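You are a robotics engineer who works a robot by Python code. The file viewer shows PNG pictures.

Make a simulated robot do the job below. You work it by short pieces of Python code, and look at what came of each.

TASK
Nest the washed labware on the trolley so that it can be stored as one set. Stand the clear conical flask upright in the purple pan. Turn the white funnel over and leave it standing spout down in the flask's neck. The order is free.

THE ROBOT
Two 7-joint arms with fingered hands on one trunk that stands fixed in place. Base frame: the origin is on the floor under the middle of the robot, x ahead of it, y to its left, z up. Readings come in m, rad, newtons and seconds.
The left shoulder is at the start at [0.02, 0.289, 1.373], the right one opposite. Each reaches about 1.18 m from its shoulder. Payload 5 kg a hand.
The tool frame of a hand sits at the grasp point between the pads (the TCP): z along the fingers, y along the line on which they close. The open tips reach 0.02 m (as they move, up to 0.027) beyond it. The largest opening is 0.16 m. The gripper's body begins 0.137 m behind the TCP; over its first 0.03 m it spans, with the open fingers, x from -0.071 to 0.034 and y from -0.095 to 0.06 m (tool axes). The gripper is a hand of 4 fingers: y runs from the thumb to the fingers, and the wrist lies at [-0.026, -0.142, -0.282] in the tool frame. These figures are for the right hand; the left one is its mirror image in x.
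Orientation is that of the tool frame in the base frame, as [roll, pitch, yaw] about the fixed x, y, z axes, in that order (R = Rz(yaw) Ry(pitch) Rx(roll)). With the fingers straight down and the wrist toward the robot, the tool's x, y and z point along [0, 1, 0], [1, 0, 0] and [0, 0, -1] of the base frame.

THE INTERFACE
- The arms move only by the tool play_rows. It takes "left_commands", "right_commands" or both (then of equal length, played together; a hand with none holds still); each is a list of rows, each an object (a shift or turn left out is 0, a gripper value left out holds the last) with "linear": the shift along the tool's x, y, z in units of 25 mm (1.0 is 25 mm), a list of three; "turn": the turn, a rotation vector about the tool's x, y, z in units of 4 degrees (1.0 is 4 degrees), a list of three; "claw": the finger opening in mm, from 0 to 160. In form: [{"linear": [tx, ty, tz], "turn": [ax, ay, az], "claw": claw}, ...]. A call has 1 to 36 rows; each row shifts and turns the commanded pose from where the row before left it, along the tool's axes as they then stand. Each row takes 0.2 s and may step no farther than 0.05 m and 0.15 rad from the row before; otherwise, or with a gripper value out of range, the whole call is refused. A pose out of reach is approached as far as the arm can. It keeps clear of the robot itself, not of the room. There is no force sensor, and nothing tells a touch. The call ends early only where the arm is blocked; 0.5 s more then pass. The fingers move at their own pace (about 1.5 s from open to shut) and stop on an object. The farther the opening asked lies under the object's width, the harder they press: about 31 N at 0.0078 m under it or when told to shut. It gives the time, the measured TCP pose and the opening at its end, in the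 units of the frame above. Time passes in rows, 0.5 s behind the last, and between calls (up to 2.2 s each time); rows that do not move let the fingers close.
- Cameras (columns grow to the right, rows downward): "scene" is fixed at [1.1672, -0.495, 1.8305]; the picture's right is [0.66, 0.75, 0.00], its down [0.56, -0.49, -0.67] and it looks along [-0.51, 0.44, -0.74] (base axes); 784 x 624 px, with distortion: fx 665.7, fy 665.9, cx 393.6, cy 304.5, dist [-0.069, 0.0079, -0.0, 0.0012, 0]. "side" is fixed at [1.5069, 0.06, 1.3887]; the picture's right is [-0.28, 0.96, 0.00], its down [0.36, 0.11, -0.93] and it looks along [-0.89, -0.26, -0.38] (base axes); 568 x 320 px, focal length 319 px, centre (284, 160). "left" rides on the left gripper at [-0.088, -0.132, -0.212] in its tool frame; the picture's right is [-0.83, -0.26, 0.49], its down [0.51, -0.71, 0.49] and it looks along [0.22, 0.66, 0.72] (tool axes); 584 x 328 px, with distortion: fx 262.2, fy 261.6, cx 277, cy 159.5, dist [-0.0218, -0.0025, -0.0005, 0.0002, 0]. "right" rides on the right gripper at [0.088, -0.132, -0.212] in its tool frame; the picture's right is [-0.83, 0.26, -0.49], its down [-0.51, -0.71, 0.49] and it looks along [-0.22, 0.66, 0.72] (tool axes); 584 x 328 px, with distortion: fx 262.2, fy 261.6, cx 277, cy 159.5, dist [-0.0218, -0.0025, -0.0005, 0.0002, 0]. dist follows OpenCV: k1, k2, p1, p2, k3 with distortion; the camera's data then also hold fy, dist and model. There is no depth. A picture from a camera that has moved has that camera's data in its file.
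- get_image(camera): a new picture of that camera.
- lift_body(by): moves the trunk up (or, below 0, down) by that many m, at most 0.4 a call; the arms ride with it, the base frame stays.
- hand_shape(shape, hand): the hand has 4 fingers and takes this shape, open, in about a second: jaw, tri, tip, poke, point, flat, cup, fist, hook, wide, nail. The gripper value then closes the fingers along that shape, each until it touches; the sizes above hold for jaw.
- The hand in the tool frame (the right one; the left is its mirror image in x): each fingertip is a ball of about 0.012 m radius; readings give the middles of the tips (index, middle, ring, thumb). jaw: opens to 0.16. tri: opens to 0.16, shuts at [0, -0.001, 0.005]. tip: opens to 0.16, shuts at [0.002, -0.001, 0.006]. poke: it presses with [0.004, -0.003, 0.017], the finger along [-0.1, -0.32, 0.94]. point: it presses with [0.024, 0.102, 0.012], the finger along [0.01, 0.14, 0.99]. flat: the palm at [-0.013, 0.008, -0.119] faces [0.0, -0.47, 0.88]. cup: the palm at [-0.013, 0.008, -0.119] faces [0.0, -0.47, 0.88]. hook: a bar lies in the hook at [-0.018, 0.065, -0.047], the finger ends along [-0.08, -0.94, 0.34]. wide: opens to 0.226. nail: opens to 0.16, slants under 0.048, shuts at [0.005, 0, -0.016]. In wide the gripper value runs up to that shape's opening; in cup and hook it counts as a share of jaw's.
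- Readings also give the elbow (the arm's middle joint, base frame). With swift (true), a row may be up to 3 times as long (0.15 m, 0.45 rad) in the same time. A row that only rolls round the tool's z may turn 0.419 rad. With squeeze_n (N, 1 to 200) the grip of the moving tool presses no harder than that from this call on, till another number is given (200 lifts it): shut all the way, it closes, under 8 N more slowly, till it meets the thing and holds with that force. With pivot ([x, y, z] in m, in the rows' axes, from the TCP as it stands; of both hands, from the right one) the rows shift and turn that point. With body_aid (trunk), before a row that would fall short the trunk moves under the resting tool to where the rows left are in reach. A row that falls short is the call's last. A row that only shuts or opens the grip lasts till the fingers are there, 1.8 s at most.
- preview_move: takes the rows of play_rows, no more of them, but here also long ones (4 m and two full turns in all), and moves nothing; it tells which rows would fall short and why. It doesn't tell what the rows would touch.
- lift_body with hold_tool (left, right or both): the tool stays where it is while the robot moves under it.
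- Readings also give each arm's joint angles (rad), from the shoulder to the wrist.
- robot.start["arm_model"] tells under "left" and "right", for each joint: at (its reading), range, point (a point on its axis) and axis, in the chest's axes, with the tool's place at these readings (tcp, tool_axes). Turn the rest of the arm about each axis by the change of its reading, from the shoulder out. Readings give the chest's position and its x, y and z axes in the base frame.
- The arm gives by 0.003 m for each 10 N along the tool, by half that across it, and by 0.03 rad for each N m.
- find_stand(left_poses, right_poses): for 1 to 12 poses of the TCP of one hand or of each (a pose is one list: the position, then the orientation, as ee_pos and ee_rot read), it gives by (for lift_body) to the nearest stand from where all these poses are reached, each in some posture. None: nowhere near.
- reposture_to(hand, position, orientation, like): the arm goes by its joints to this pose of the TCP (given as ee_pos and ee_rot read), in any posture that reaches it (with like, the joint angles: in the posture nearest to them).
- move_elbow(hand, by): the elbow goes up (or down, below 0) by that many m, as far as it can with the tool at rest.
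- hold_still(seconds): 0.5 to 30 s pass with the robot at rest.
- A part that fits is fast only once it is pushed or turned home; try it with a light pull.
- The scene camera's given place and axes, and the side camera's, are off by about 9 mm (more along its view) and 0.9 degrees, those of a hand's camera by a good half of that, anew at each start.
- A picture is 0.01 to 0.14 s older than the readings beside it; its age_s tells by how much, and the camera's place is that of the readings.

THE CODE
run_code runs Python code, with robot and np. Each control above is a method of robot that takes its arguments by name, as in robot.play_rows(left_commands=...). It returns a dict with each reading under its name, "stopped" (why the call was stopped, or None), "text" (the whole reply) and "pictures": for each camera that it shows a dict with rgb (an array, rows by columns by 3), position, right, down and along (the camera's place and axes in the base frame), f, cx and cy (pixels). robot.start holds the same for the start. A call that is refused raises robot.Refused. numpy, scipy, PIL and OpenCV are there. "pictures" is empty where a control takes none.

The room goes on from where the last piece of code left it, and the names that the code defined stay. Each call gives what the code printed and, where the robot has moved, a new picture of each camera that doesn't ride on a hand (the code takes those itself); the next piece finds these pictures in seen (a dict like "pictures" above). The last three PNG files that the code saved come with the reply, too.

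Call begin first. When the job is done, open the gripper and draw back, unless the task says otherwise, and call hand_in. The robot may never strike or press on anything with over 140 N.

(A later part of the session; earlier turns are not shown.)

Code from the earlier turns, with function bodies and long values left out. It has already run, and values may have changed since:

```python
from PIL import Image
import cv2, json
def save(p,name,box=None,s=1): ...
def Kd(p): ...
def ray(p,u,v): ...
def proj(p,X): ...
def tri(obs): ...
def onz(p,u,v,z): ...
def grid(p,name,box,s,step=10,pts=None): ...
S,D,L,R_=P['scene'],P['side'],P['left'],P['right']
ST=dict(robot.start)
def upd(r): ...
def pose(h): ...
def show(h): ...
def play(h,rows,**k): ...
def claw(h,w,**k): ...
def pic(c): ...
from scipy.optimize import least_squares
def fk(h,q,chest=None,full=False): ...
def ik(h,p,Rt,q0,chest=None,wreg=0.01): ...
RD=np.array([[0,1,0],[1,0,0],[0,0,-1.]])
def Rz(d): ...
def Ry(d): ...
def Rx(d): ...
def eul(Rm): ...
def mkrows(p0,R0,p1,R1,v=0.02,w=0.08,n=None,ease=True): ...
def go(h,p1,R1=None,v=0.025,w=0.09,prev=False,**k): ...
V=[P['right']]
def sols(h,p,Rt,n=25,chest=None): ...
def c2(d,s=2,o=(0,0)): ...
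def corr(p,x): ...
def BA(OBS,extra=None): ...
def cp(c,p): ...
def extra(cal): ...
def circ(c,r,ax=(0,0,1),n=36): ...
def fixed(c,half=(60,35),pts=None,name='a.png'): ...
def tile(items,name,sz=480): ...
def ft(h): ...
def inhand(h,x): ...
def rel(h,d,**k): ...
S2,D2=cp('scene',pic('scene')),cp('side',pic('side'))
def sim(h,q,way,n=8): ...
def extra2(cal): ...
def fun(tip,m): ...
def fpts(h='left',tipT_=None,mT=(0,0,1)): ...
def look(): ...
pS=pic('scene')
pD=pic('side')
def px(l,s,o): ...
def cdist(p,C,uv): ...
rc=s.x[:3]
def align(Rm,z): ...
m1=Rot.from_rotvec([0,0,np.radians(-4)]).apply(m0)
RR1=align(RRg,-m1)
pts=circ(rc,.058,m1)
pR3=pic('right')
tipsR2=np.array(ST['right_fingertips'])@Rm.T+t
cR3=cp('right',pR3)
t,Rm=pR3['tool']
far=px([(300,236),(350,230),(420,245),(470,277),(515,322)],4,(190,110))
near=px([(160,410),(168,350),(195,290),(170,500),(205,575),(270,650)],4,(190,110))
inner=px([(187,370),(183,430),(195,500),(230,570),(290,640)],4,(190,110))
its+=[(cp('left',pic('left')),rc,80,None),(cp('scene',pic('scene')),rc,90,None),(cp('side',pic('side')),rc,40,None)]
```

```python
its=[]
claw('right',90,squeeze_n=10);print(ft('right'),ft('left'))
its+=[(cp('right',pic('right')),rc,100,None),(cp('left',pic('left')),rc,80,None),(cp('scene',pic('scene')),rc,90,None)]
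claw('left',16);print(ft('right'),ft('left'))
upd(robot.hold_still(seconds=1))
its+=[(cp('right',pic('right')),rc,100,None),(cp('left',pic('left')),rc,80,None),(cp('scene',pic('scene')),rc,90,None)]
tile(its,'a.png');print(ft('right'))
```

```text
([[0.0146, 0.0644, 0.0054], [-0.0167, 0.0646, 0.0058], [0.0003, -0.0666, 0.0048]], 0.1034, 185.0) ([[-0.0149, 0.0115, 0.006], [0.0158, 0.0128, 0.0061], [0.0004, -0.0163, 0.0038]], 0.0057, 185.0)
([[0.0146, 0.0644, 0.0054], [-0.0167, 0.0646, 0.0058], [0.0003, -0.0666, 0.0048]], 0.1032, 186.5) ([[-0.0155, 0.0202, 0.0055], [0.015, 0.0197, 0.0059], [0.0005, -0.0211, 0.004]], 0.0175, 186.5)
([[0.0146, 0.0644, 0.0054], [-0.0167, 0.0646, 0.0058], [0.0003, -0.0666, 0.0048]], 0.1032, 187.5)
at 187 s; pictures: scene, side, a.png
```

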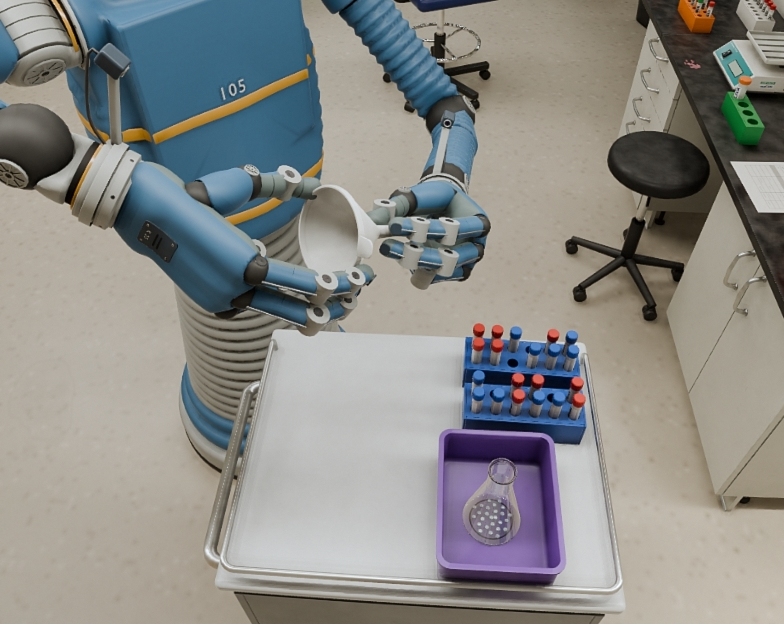

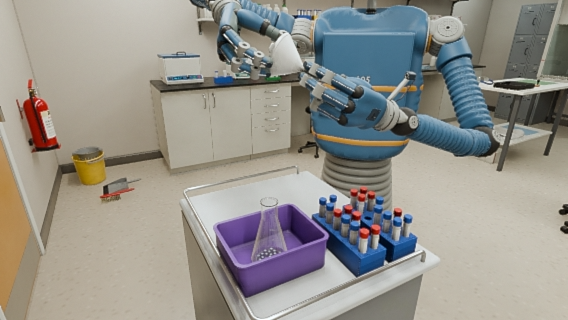

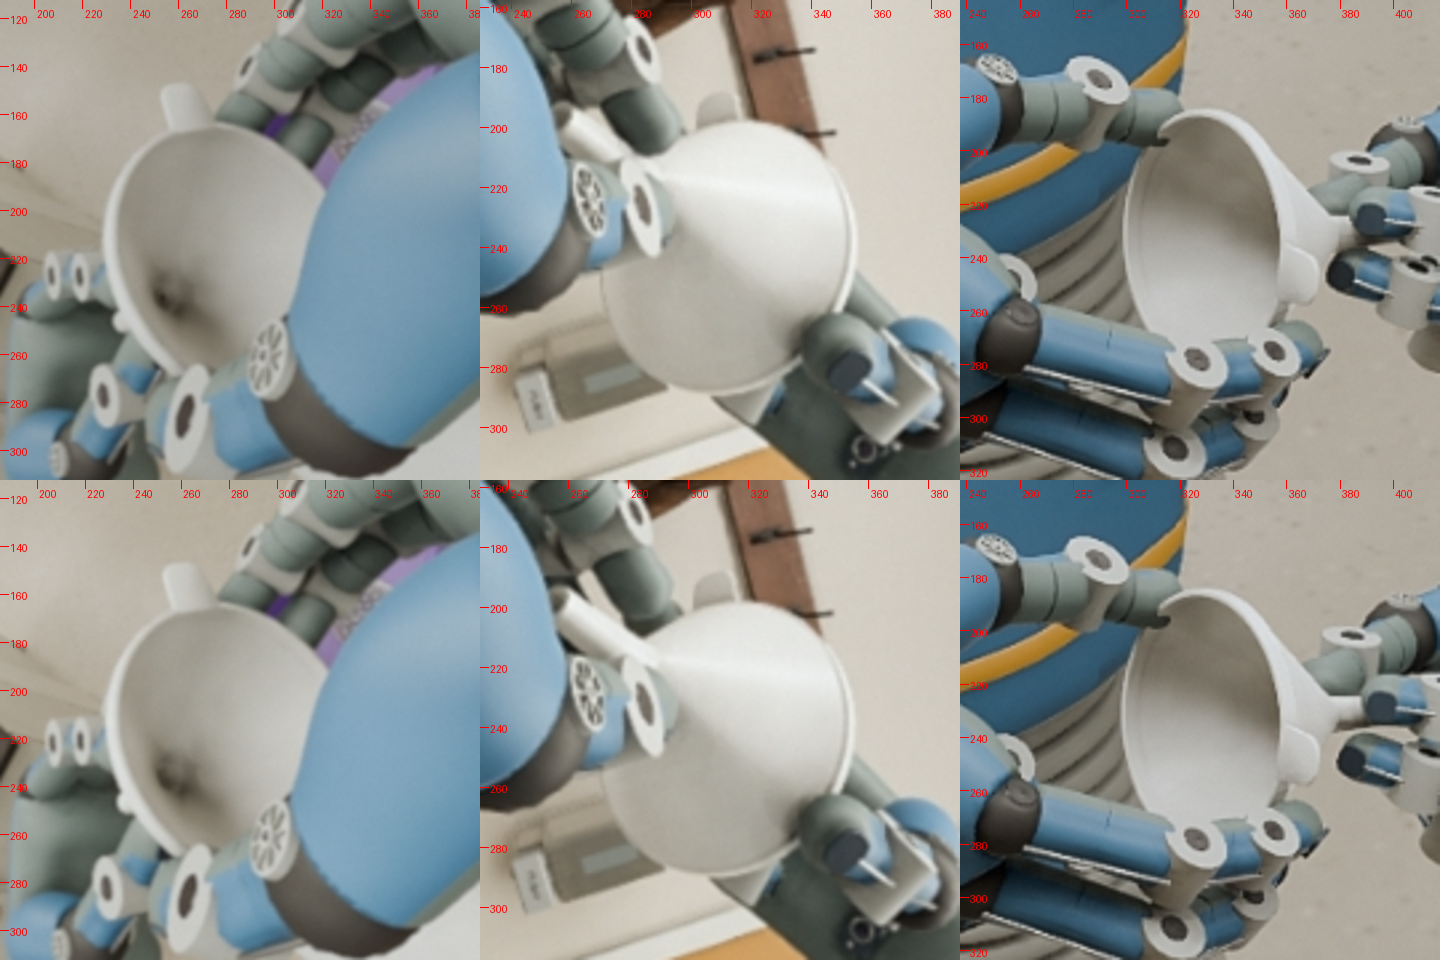

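```python
claw('left',60)
tL,RL=pose('left')
go('left',tL-m1*.085,RL,v=.01)
its=[]
def lookR():
    t,Rm=pose('right');its.append((cp('right',pic('right')),t,100,None));print(ft('right'))
lookR()
go('left',[.68,.20,1.30],Rx(-80)@RD);show('left')
go('left',[.62,.42,1.30],Rx(-20)@RD);show('left')
lookR()
RV=Rz(-10)@RD
go('right',[.74,-.20,1.25],RV,v=.015,w=.06);show('right')
lookR()
tile(its,'a.png')
```

```text
left at [ 0.7058 -0.0332  1.265 ] err [ 0.0005 -0.0006  0.0031] ang 0.0 w 0.0603
([[0.0146, 0.0644, 0.0054], [-0.0167, 0.0646, 0.0058], [0.0003, -0.0649, 0.0049]], 0.1025, 191.1)
left at [0.6784 0.2028 1.2958] err [-0.0016  0.0028 -0.0042] ang 0.18 w 0.0603
left [0.6784, 0.2028, 1.2958] [-3.133, 1.399, 1.58] w 0.0603 q [1.719, 1.272, 1.276, 1.937, 0.068, -0.253, -0.229] elb [0.1817, 0.7078, 1.3869] chest [0.0082, 0.0004, 1.373]
left at [0.6201 0.4176 1.3005] err [ 0.0001 -0.0024  0.0005] ang 0.28 w 0.0603
left [0.6201, 0.4176, 1.3005] [3.137, 0.351, 1.568] w 0.0603 q [2.704, 1.316, 0.717, 1.937, -1.342, -1.004, 0.668] elb [0.1024, 0.7157, 1.4811] chest [0.0073, 0.0003, 1.3717]
([[0.0161, 0.0638, 0.0066], [-0.0144, 0.0645, 0.0059], [-0.0001, -0.0652, 0.0052]], 0.1015, 198.3)
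right at [ 0.7397 -0.2022  1.2491] err [-0.0003 -0.0022 -0.0009] ang 0.25 w 0.1013
right [0.7397, -0.2022, 1.2491] [3.142, 0.001, 1.392] w 0.1013 q [2.487, 0.436, 0.667, 1.787, -1.494, -0.86, 1.358] elb [0.2953, -0.4597, 1.6855] chest [0.0099, 0.0028, 1.3721]
([[0.0161, 0.0638, 0.0066], [-0.0156, 0.0633, 0.0064], [0.0014, -0.0656, 0.0051]], 0.1013, 203.9)
at 204 s; pictures: scene, side, a.png
```

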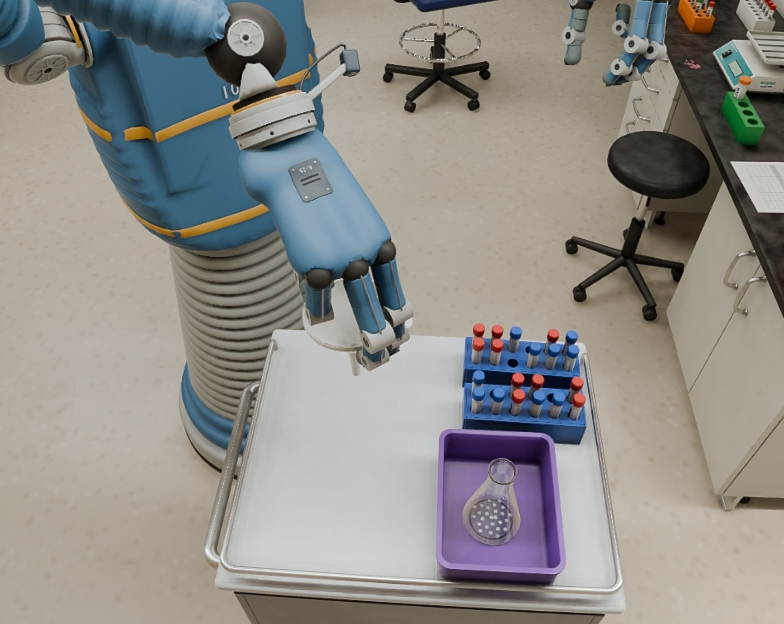

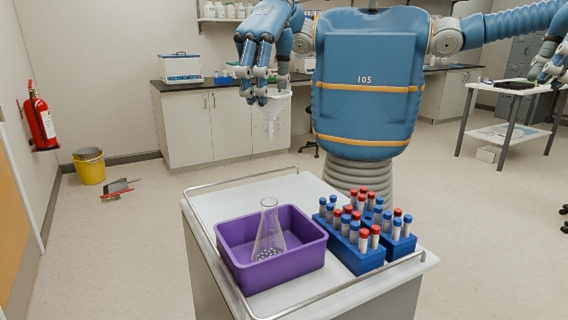

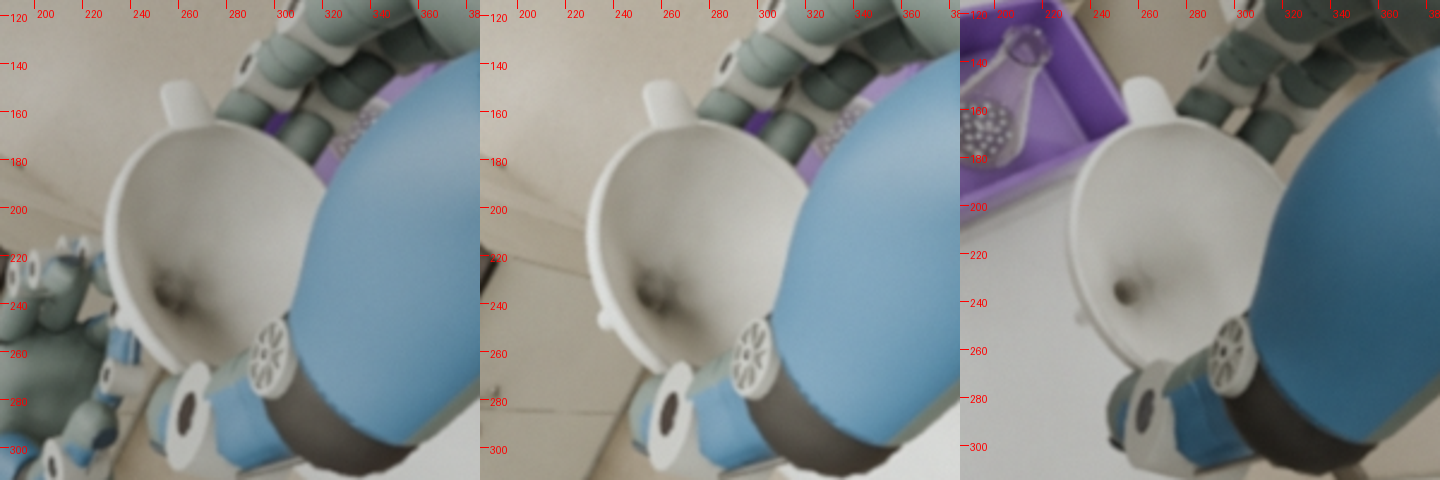

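```python
claw('right',90,squeeze_n=6);print(ft('right'))
t,Rm=pose('right');tipw=t+Rm@[0,0,.12]
a,b,c=cp('scene',pic('scene')),cp('side',pic('side')),cp('right',pic('right'))
pts=fun(tipw,-Rm[:,2])
tile([(a,tipw+[0,0,.03],40,pts),(b,tipw+[0,0,.06],35,pts),(c,tipw,35,pts)],'a.png',sz=560)
```

```text
([[0.0143, 0.0638, 0.0064], [-0.0156, 0.0633, 0.0064], [0.0014, -0.0659, 0.0038]], 0.102, 204.7)
at 205 s; pictures: scene, side, a.png
```

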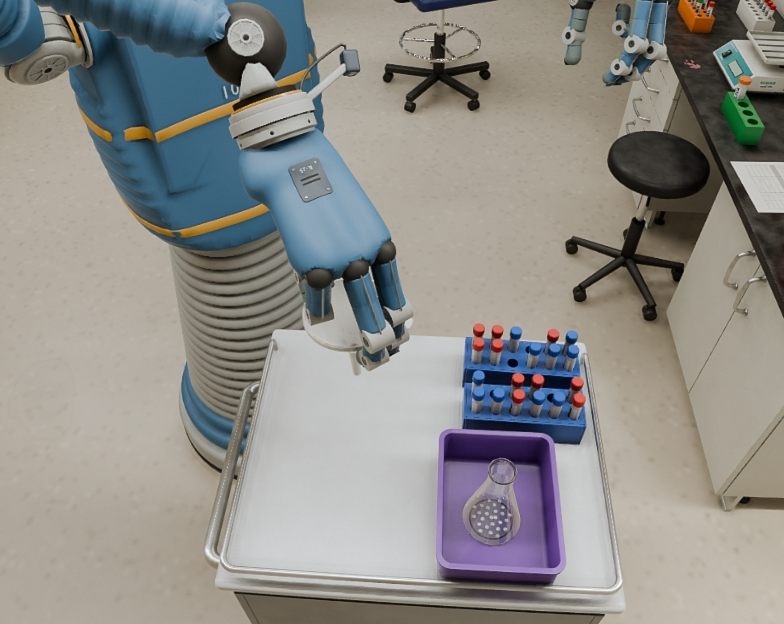

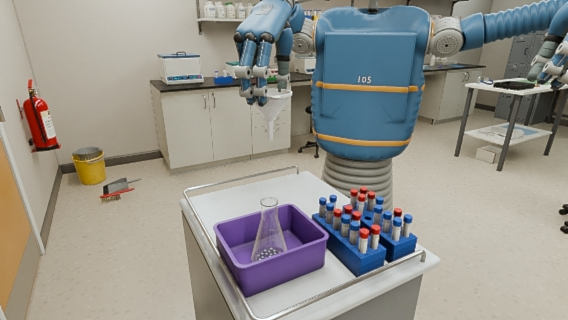

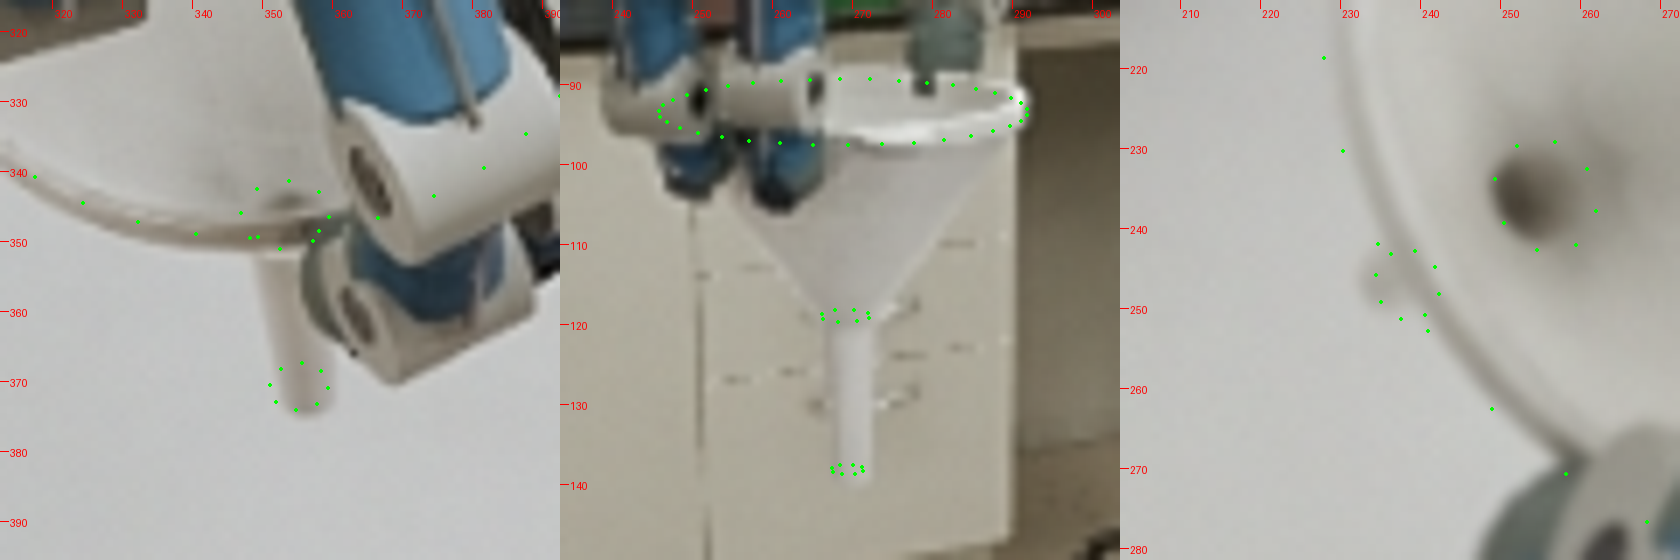

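```python
X,e=tri([(a,356,371.3),(b,270.1,139),(c,236.5,246.3)]);print(X,e);tipR=Rm.T@(X-t);print(tipR)
FM,e=tri([(cp('scene',S2 if False else pS),501.8,470.7),(cp('side',pD),268.8,201.6),(cp('right',V[-1]),144.5,107.5)]);print(FM,e)
RV=RD
tg=np.array([FM[0],FM[1],FM[2]+.032])-RV@tipR
go('right',tg+[0,0,.015],RV,v=.018)
go('right',tg,RV,v=.008);show('right');print(ft('right'))
def chk(name='a.png'):
    t,Rm=pose('right');tw=t+Rm@tipR
    a,b,c=cp('scene',pic('scene')),cp('side',pic('side')),cp('right',pic('right'))
    pts=np.r_[circ(tw,.0055,n=8),circ(FM,.0195,n=18)]
    tile([(a,FM+[0,0,.02],55,pts),(b,FM+[0,0,.04],45,pts),(c,FM,60,pts)],name,sz=560);print('tip',tw,tw-FM)
chk()
```

```text
[ 0.74   -0.2006  1.1272] [array([ 0.5, -0.1]), array([-0.1,  0. ]), array([0.2, 0.4])]
[0.0018 0.0002 0.122 ]
[ 0.9501 -0.1333  1.0632] [array([0.4, 0. ]), array([ 0. , -0.1]), array([0.1, 0.3])]
right at [ 0.9508 -0.1339  1.2308] err [ 0.0009  0.0012 -0.0015] ang 0.41 w 0.1019
right at [ 0.9493 -0.1336  1.22  ] err [-0.0006  0.0015  0.0027] ang 0.24 w 0.1019
right [0.9493, -0.1336, 1.22] [-3.14, -0.001, 1.567] w 0.1019 q [2.037, 0.192, 0.869, 0.949, -1.257, -0.869, 0.712] elb [0.4285, -0.348, 1.5513] chest [0.0118, 0.0031, 1.3695]
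([[0.0143, 0.0638, 0.0064], [-0.0149, 0.0643, 0.0052], [0.0002, -0.0654, 0.0042]], 0.1019, 209.7)
tip [ 0.9493 -0.1317  1.098 ] [-0.0008  0.0016  0.0347]
at 210 s; pictures: scene, side, a.png
```

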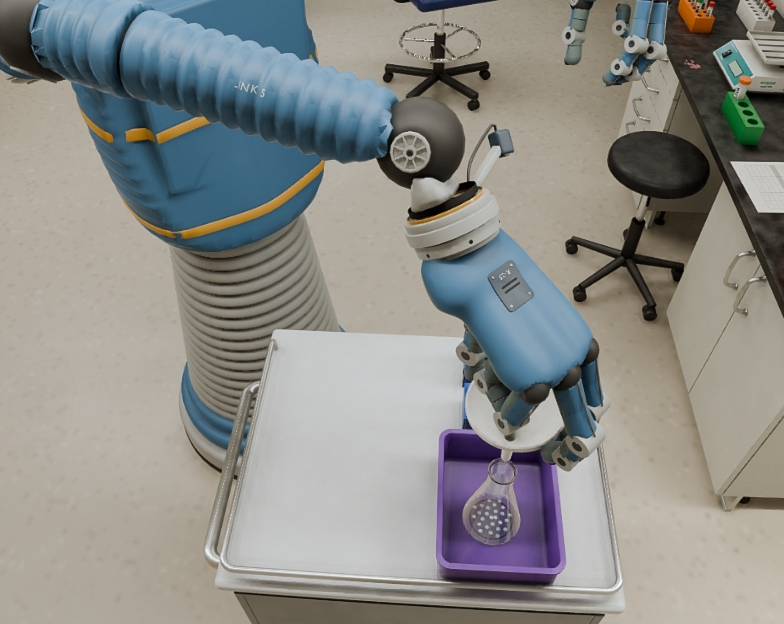

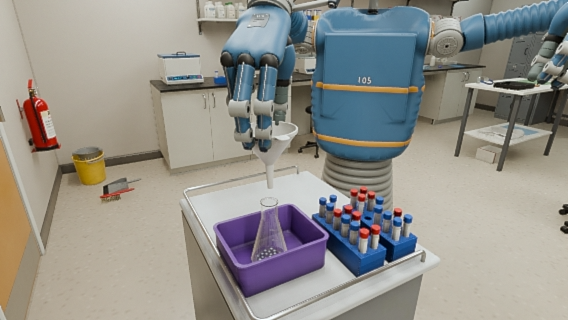

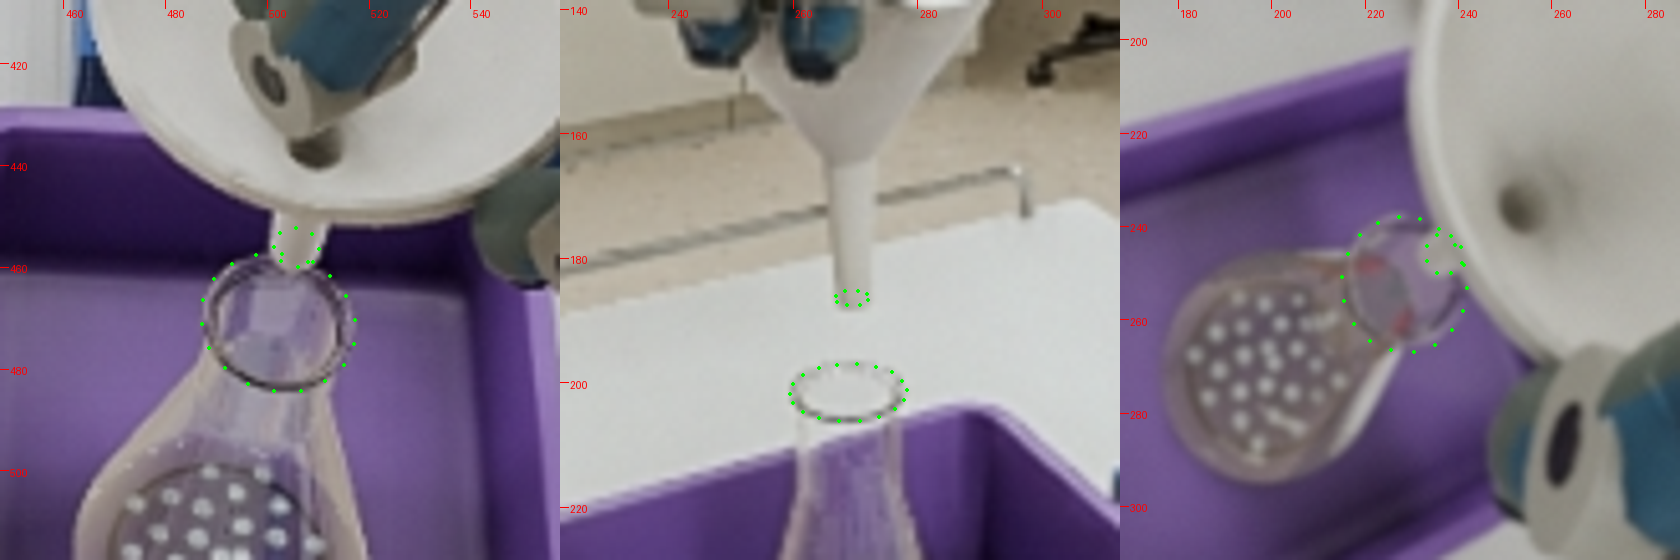

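```python
def relm(h,d,v=.005):
    t,Rm=pose(h);rows=mkrows(t,Rm,t+np.array(d),Rm,v=v);return play(h,rows)
relm('right',[.0005,-.001,-.04]);show('right');chk()
```

```text
right [0.9497, -0.1356, 1.1792] [-3.14, -0.001, 1.567] w 0.103 q [2.011, 0.194, 0.826, 0.983, -1.274, -0.806, 0.756] elb [0.4314, -0.3489, 1.5406] chest [0.0118, 0.003, 1.3694]
tip [ 0.9497 -0.1337  1.0572] [-0.0004 -0.0004 -0.0061]
at 212 s; pictures: scene, side, a.png
```

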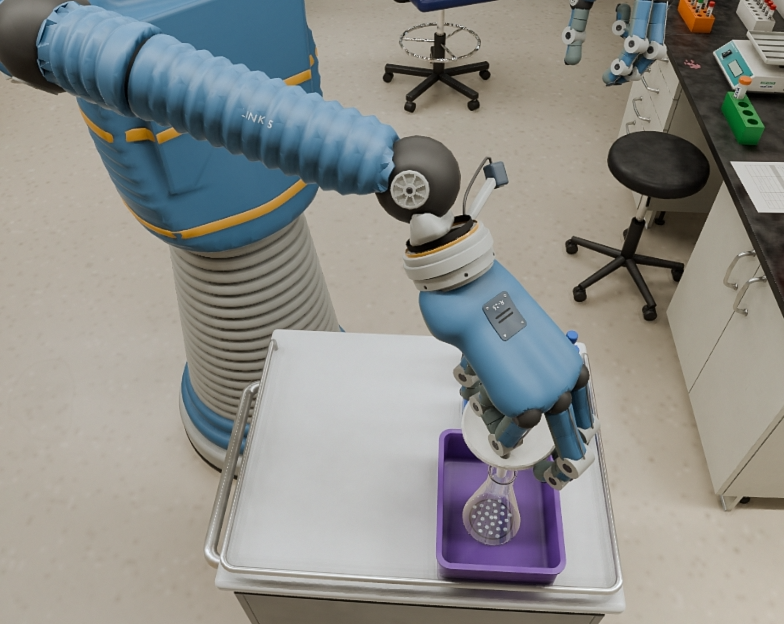

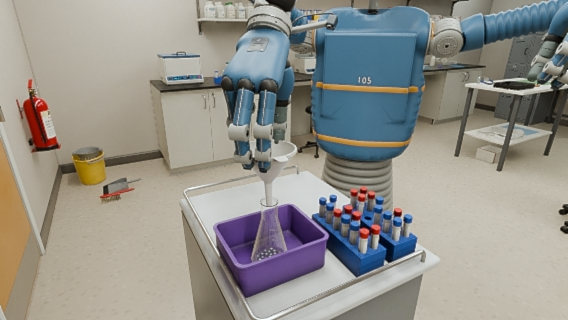

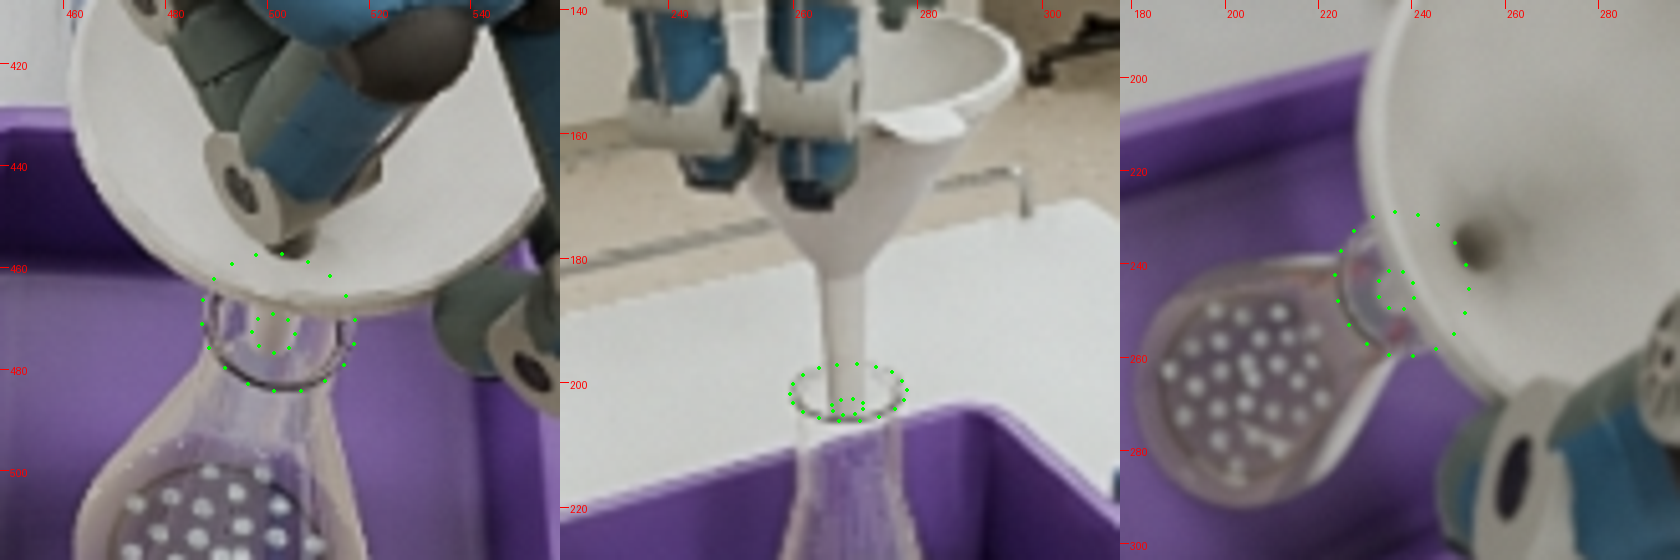

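```python
relm('right',[.0003,.0015,-.045]);show('right');chk();print(ft('right'))
```

```text
right [0.9507, -0.1342, 1.1317] [-3.14, -0.001, 1.567] w 0.1029 q [1.962, 0.19, 0.806, 0.998, -1.323, -0.752, 0.81] elb [0.442, -0.3486, 1.5195] chest [0.011, 0.0035, 1.372]
tip [ 0.9507 -0.1323  1.0097] [ 0.0006  0.001  -0.0536]
([[0.0157, 0.0633, 0.0065], [-0.0151, 0.0627, 0.0057], [-0.0002, -0.0665, 0.005]], 0.1029, 215.0)
at 215 s; pictures: scene, side, a.png
```

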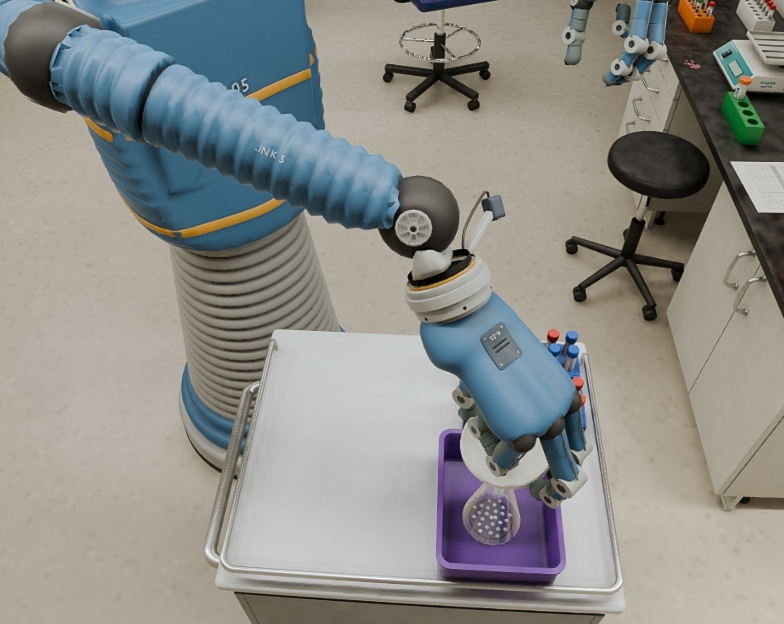

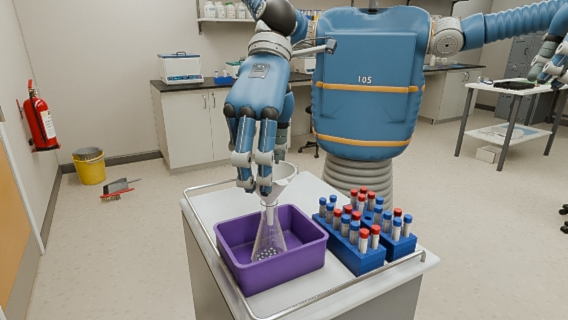

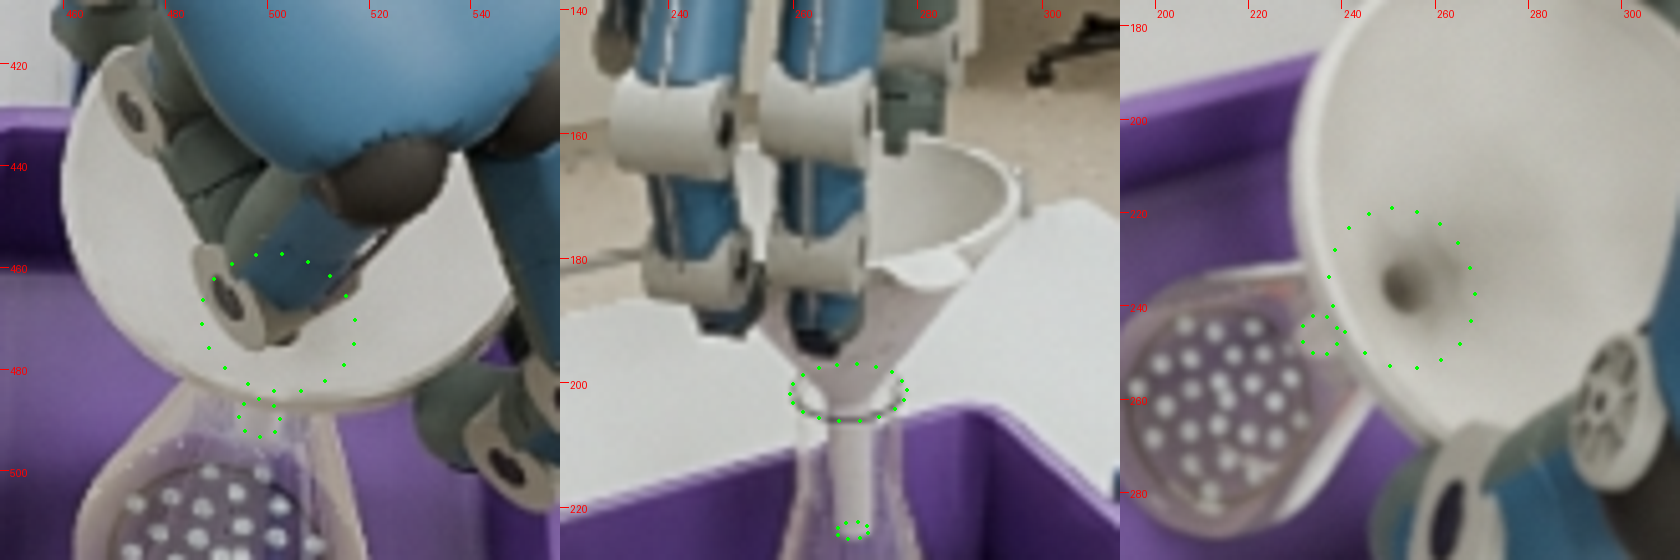

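```python
its=[];its2=[]
for i in range(3):
    rel('right',[0,-.0002,-.002]);upd(robot.hold_still(seconds=.5));print(ST['right_ee_pos'],ft('right'))
    b=cp('side',pic('side'));its.append((b,FM+[0,0,.0],27,None))
    c=cp('right',pic('right'));t,Rm=pose('right');its2.append((c,t+Rm@[0,0,.05],50,fun(t+Rm@tipR,-Rm[:,2])))
tile(its+its2,'a.png')
```

```text
[0.9509, -0.1334, 1.1318] ([[0.0157, 0.0633, 0.0065], [-0.0151, 0.0627, 0.0057], [-0.0002, -0.0665, 0.005]], 0.1029, 216.0)
[0.9501, -0.1339, 1.1292] ([[0.0157, 0.0633, 0.0065], [-0.0151, 0.0627, 0.0057], [-0.0002, -0.0665, 0.005]], 0.1029, 217.4)
[0.9496, -0.1333, 1.1268] ([[0.0157, 0.0633, 0.0065], [-0.0151, 0.0627, 0.0057], [0.0011, -0.0659, 0.005]], 0.1018, 218.9)
at 219 s; pictures: scene, side, a.png
```

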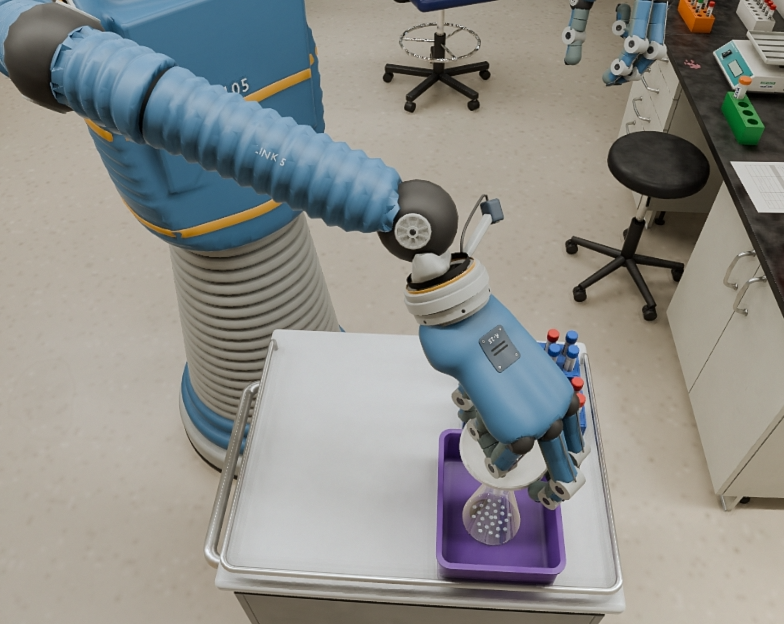

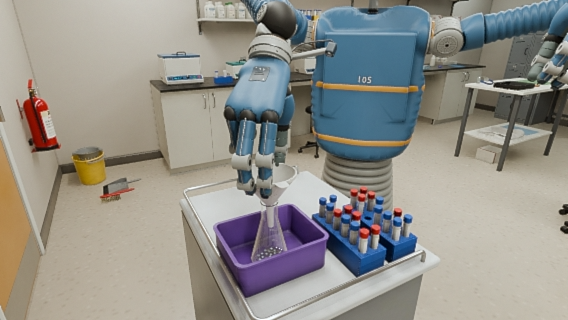

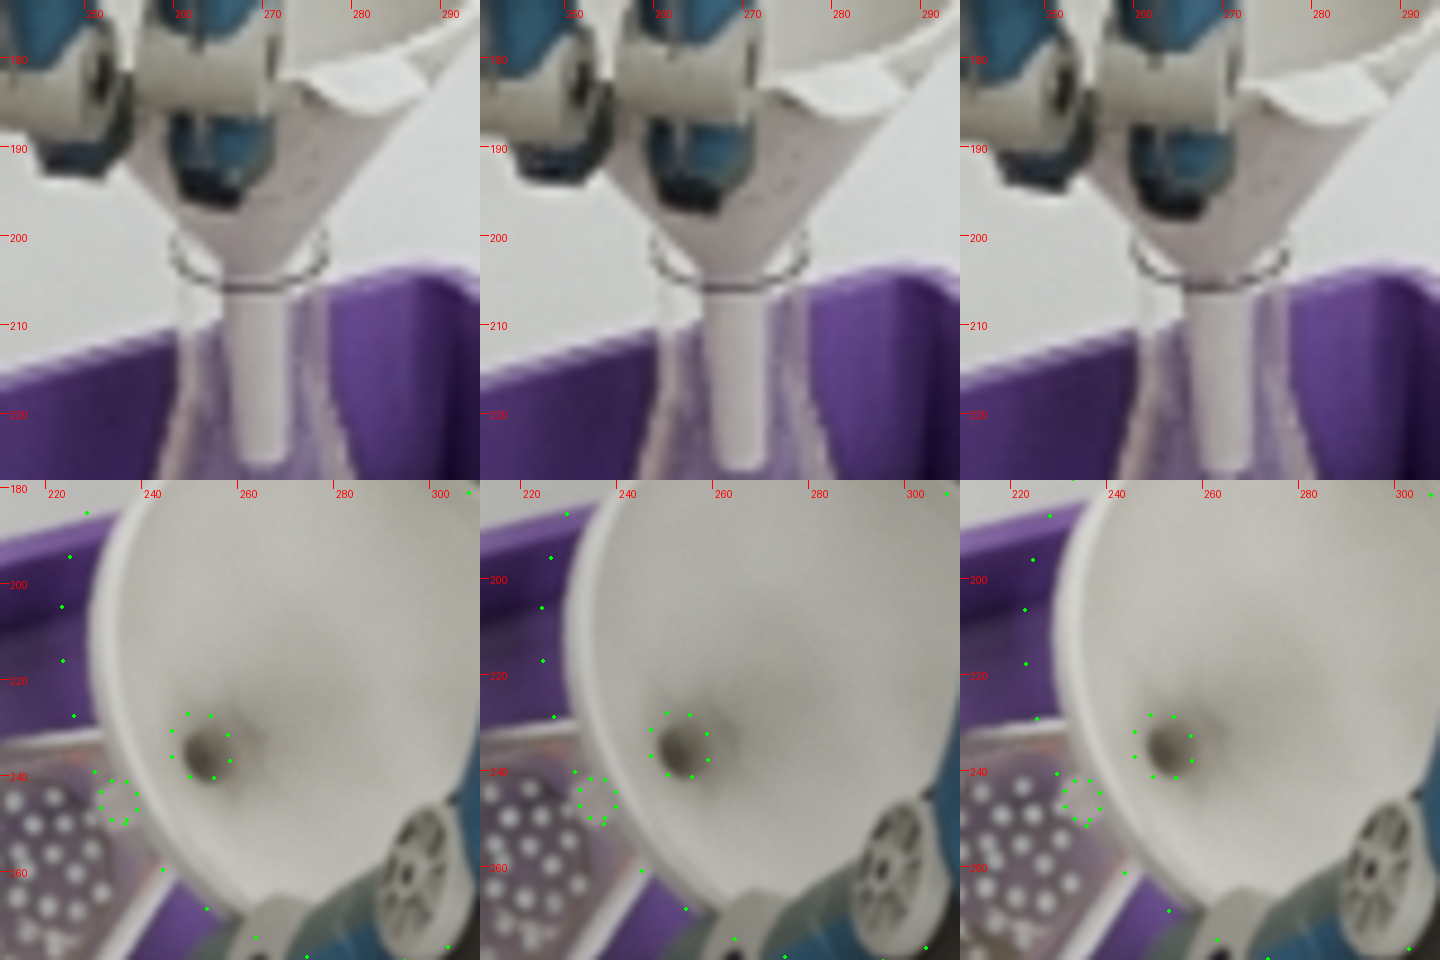

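```python
its=[]
def two():
    its.append((cp('side',pic('side')),FM+[0,0,-.02],55,None));its.append((cp('scene',pic('scene')),FM-[0,0,.05],65,None))
two()
rel('right',[0,0,.0007])
play('right',[{'claw':w} for w in(108,114,120,130)]);print(ft('right'))
upd(robot.hold_still(seconds=1));two()
claw('right',150);print(ft('right'));two()
tile([its[i] for i in(0,2,4,1,3,5)],'a.png')
save(pic('right'),'r.png',None,2)
```

```text
([[0.0144, 0.0771, 0.0064], [-0.0156, 0.0774, 0.0062], [-0.0006, -0.0789, 0.0052]], 0.1286, 221.5)
([[0.0151, 0.0867, 0.0065], [-0.0144, 0.0872, 0.0058], [-0.0002, -0.0886, 0.0045]], 0.1478, 223.3)
at 223 s; pictures: scene, side, a.png, r.png
```

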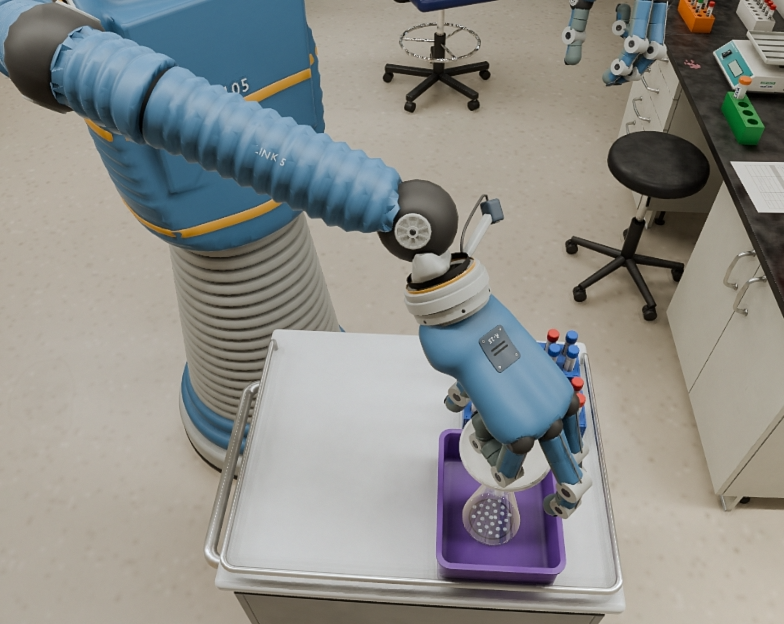

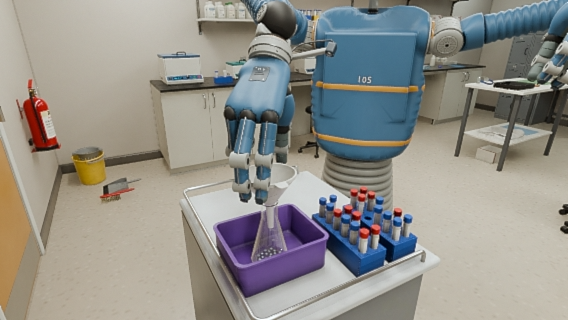

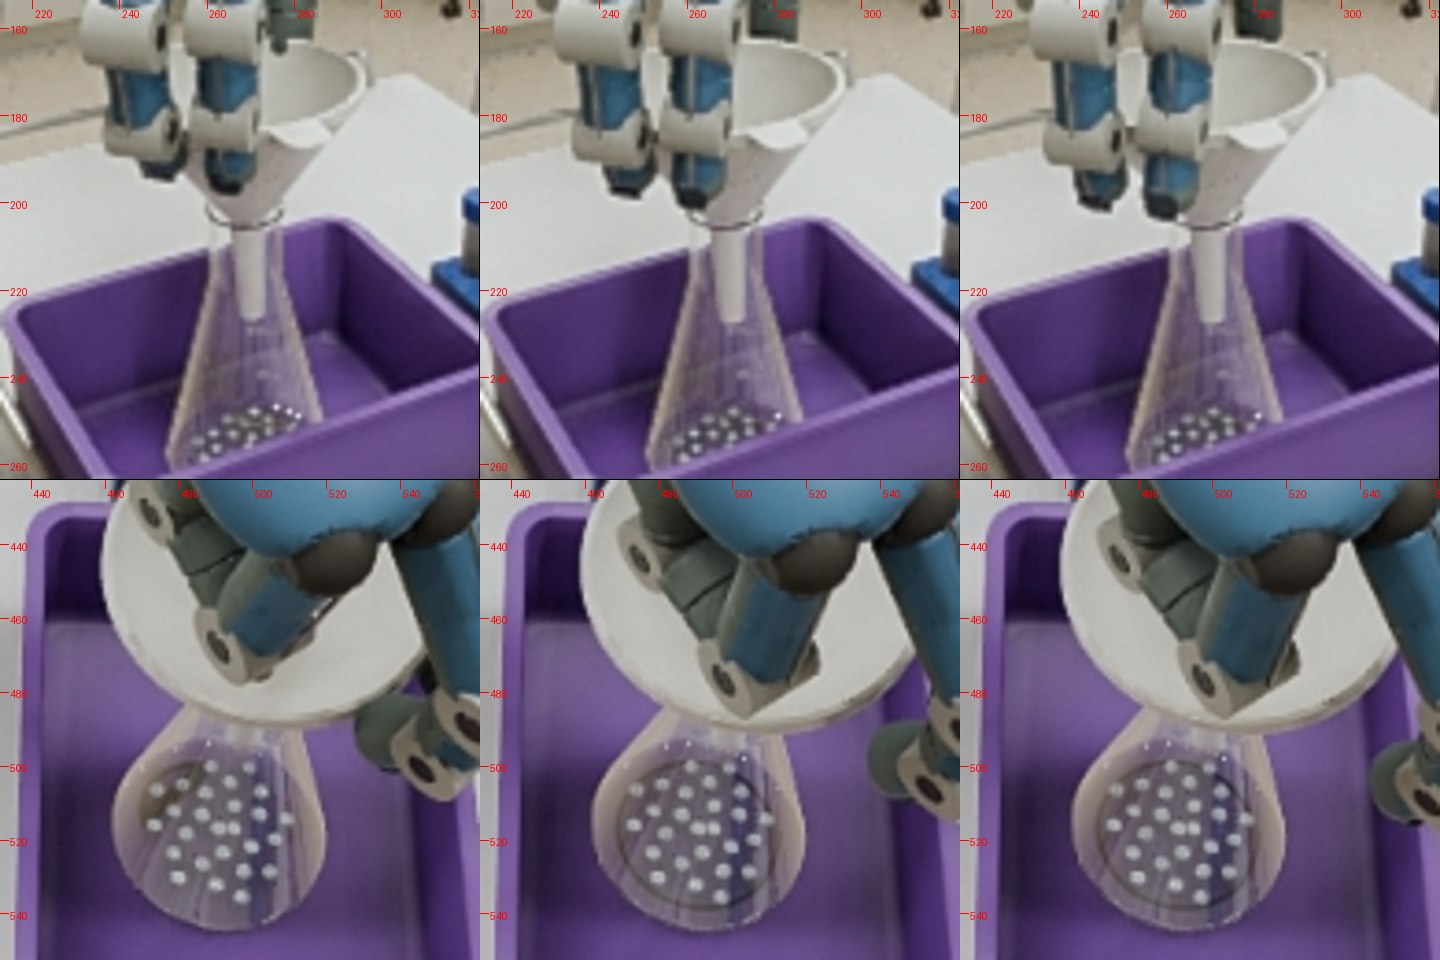

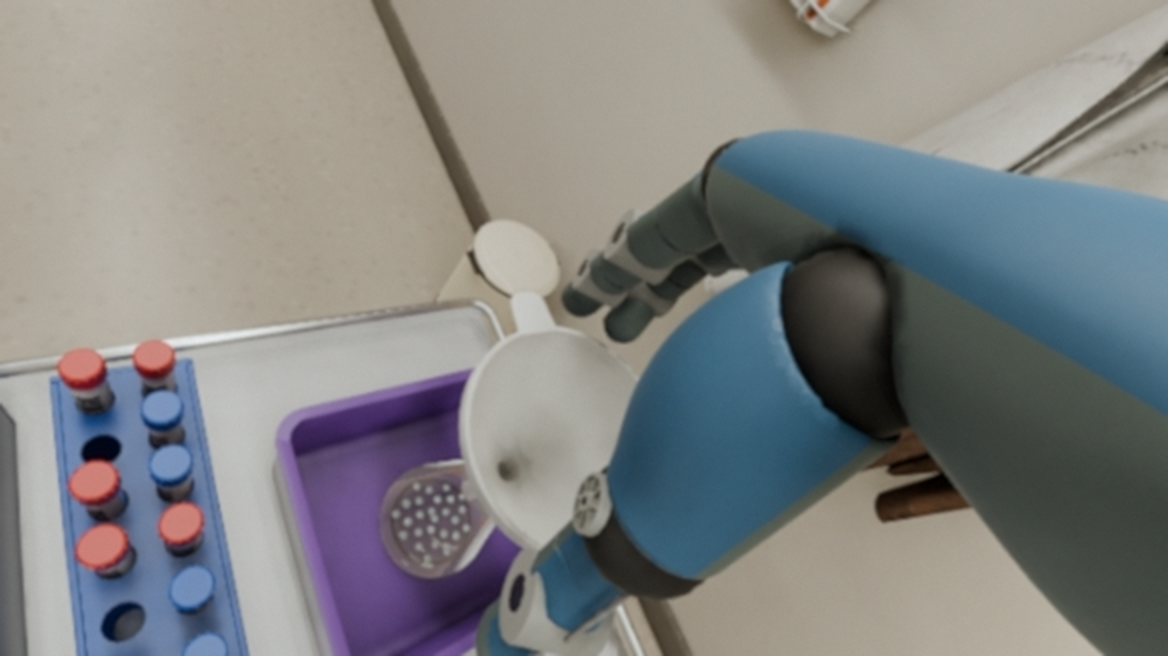

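```python
relm('right',[0,0,.11],v=.01)
go('right',[.66,-.42,1.30],RD);show('right')
a0,b0=pic('scene'),pic('side')
upd(robot.hold_still(seconds=8))
a,b,c=cp('scene',pic('scene')),cp('side',pic('side')),cp('right',pic('right'))
tw=FM-[0,0,.060];pts=fun(tw,[0,0,1])
tile([(a,FM,100,pts),(b,FM-[0,0,.02],65,pts),(c,FM,55,pts)],'a.png',sz=560)
def blur(p): return cv2.GaussianBlur(p['rgb'].astype(float),(5,5),0)
print('change in 8 s',np.abs(blur(a)-blur(a0))[400:590,430:580].max())
im=np.concatenate([S['rgb'][290:624,200:640],a['rgb'][290:624,200:640]],1);Image.fromarray(im).resize((1760,668),Image.LANCZOS).save('b.png')
```

```text
right at [ 0.6595 -0.4226  1.2995] err [-0.0005 -0.0026 -0.0005] ang 0.33 w 0.1478
right [0.6595, -0.4226, 1.2995] [3.137, -0.003, 1.569] w 0.1478 q [2.728, 1.011, 0.599, 1.911, -1.48, -0.984, 0.749] elb [0.147, -0.6568, 1.5944] chest [0.0076, 0.0004, 1.3725]
change in 8 s 2.17578125
at 239 s; pictures: scene, side, a.png, b.png
```

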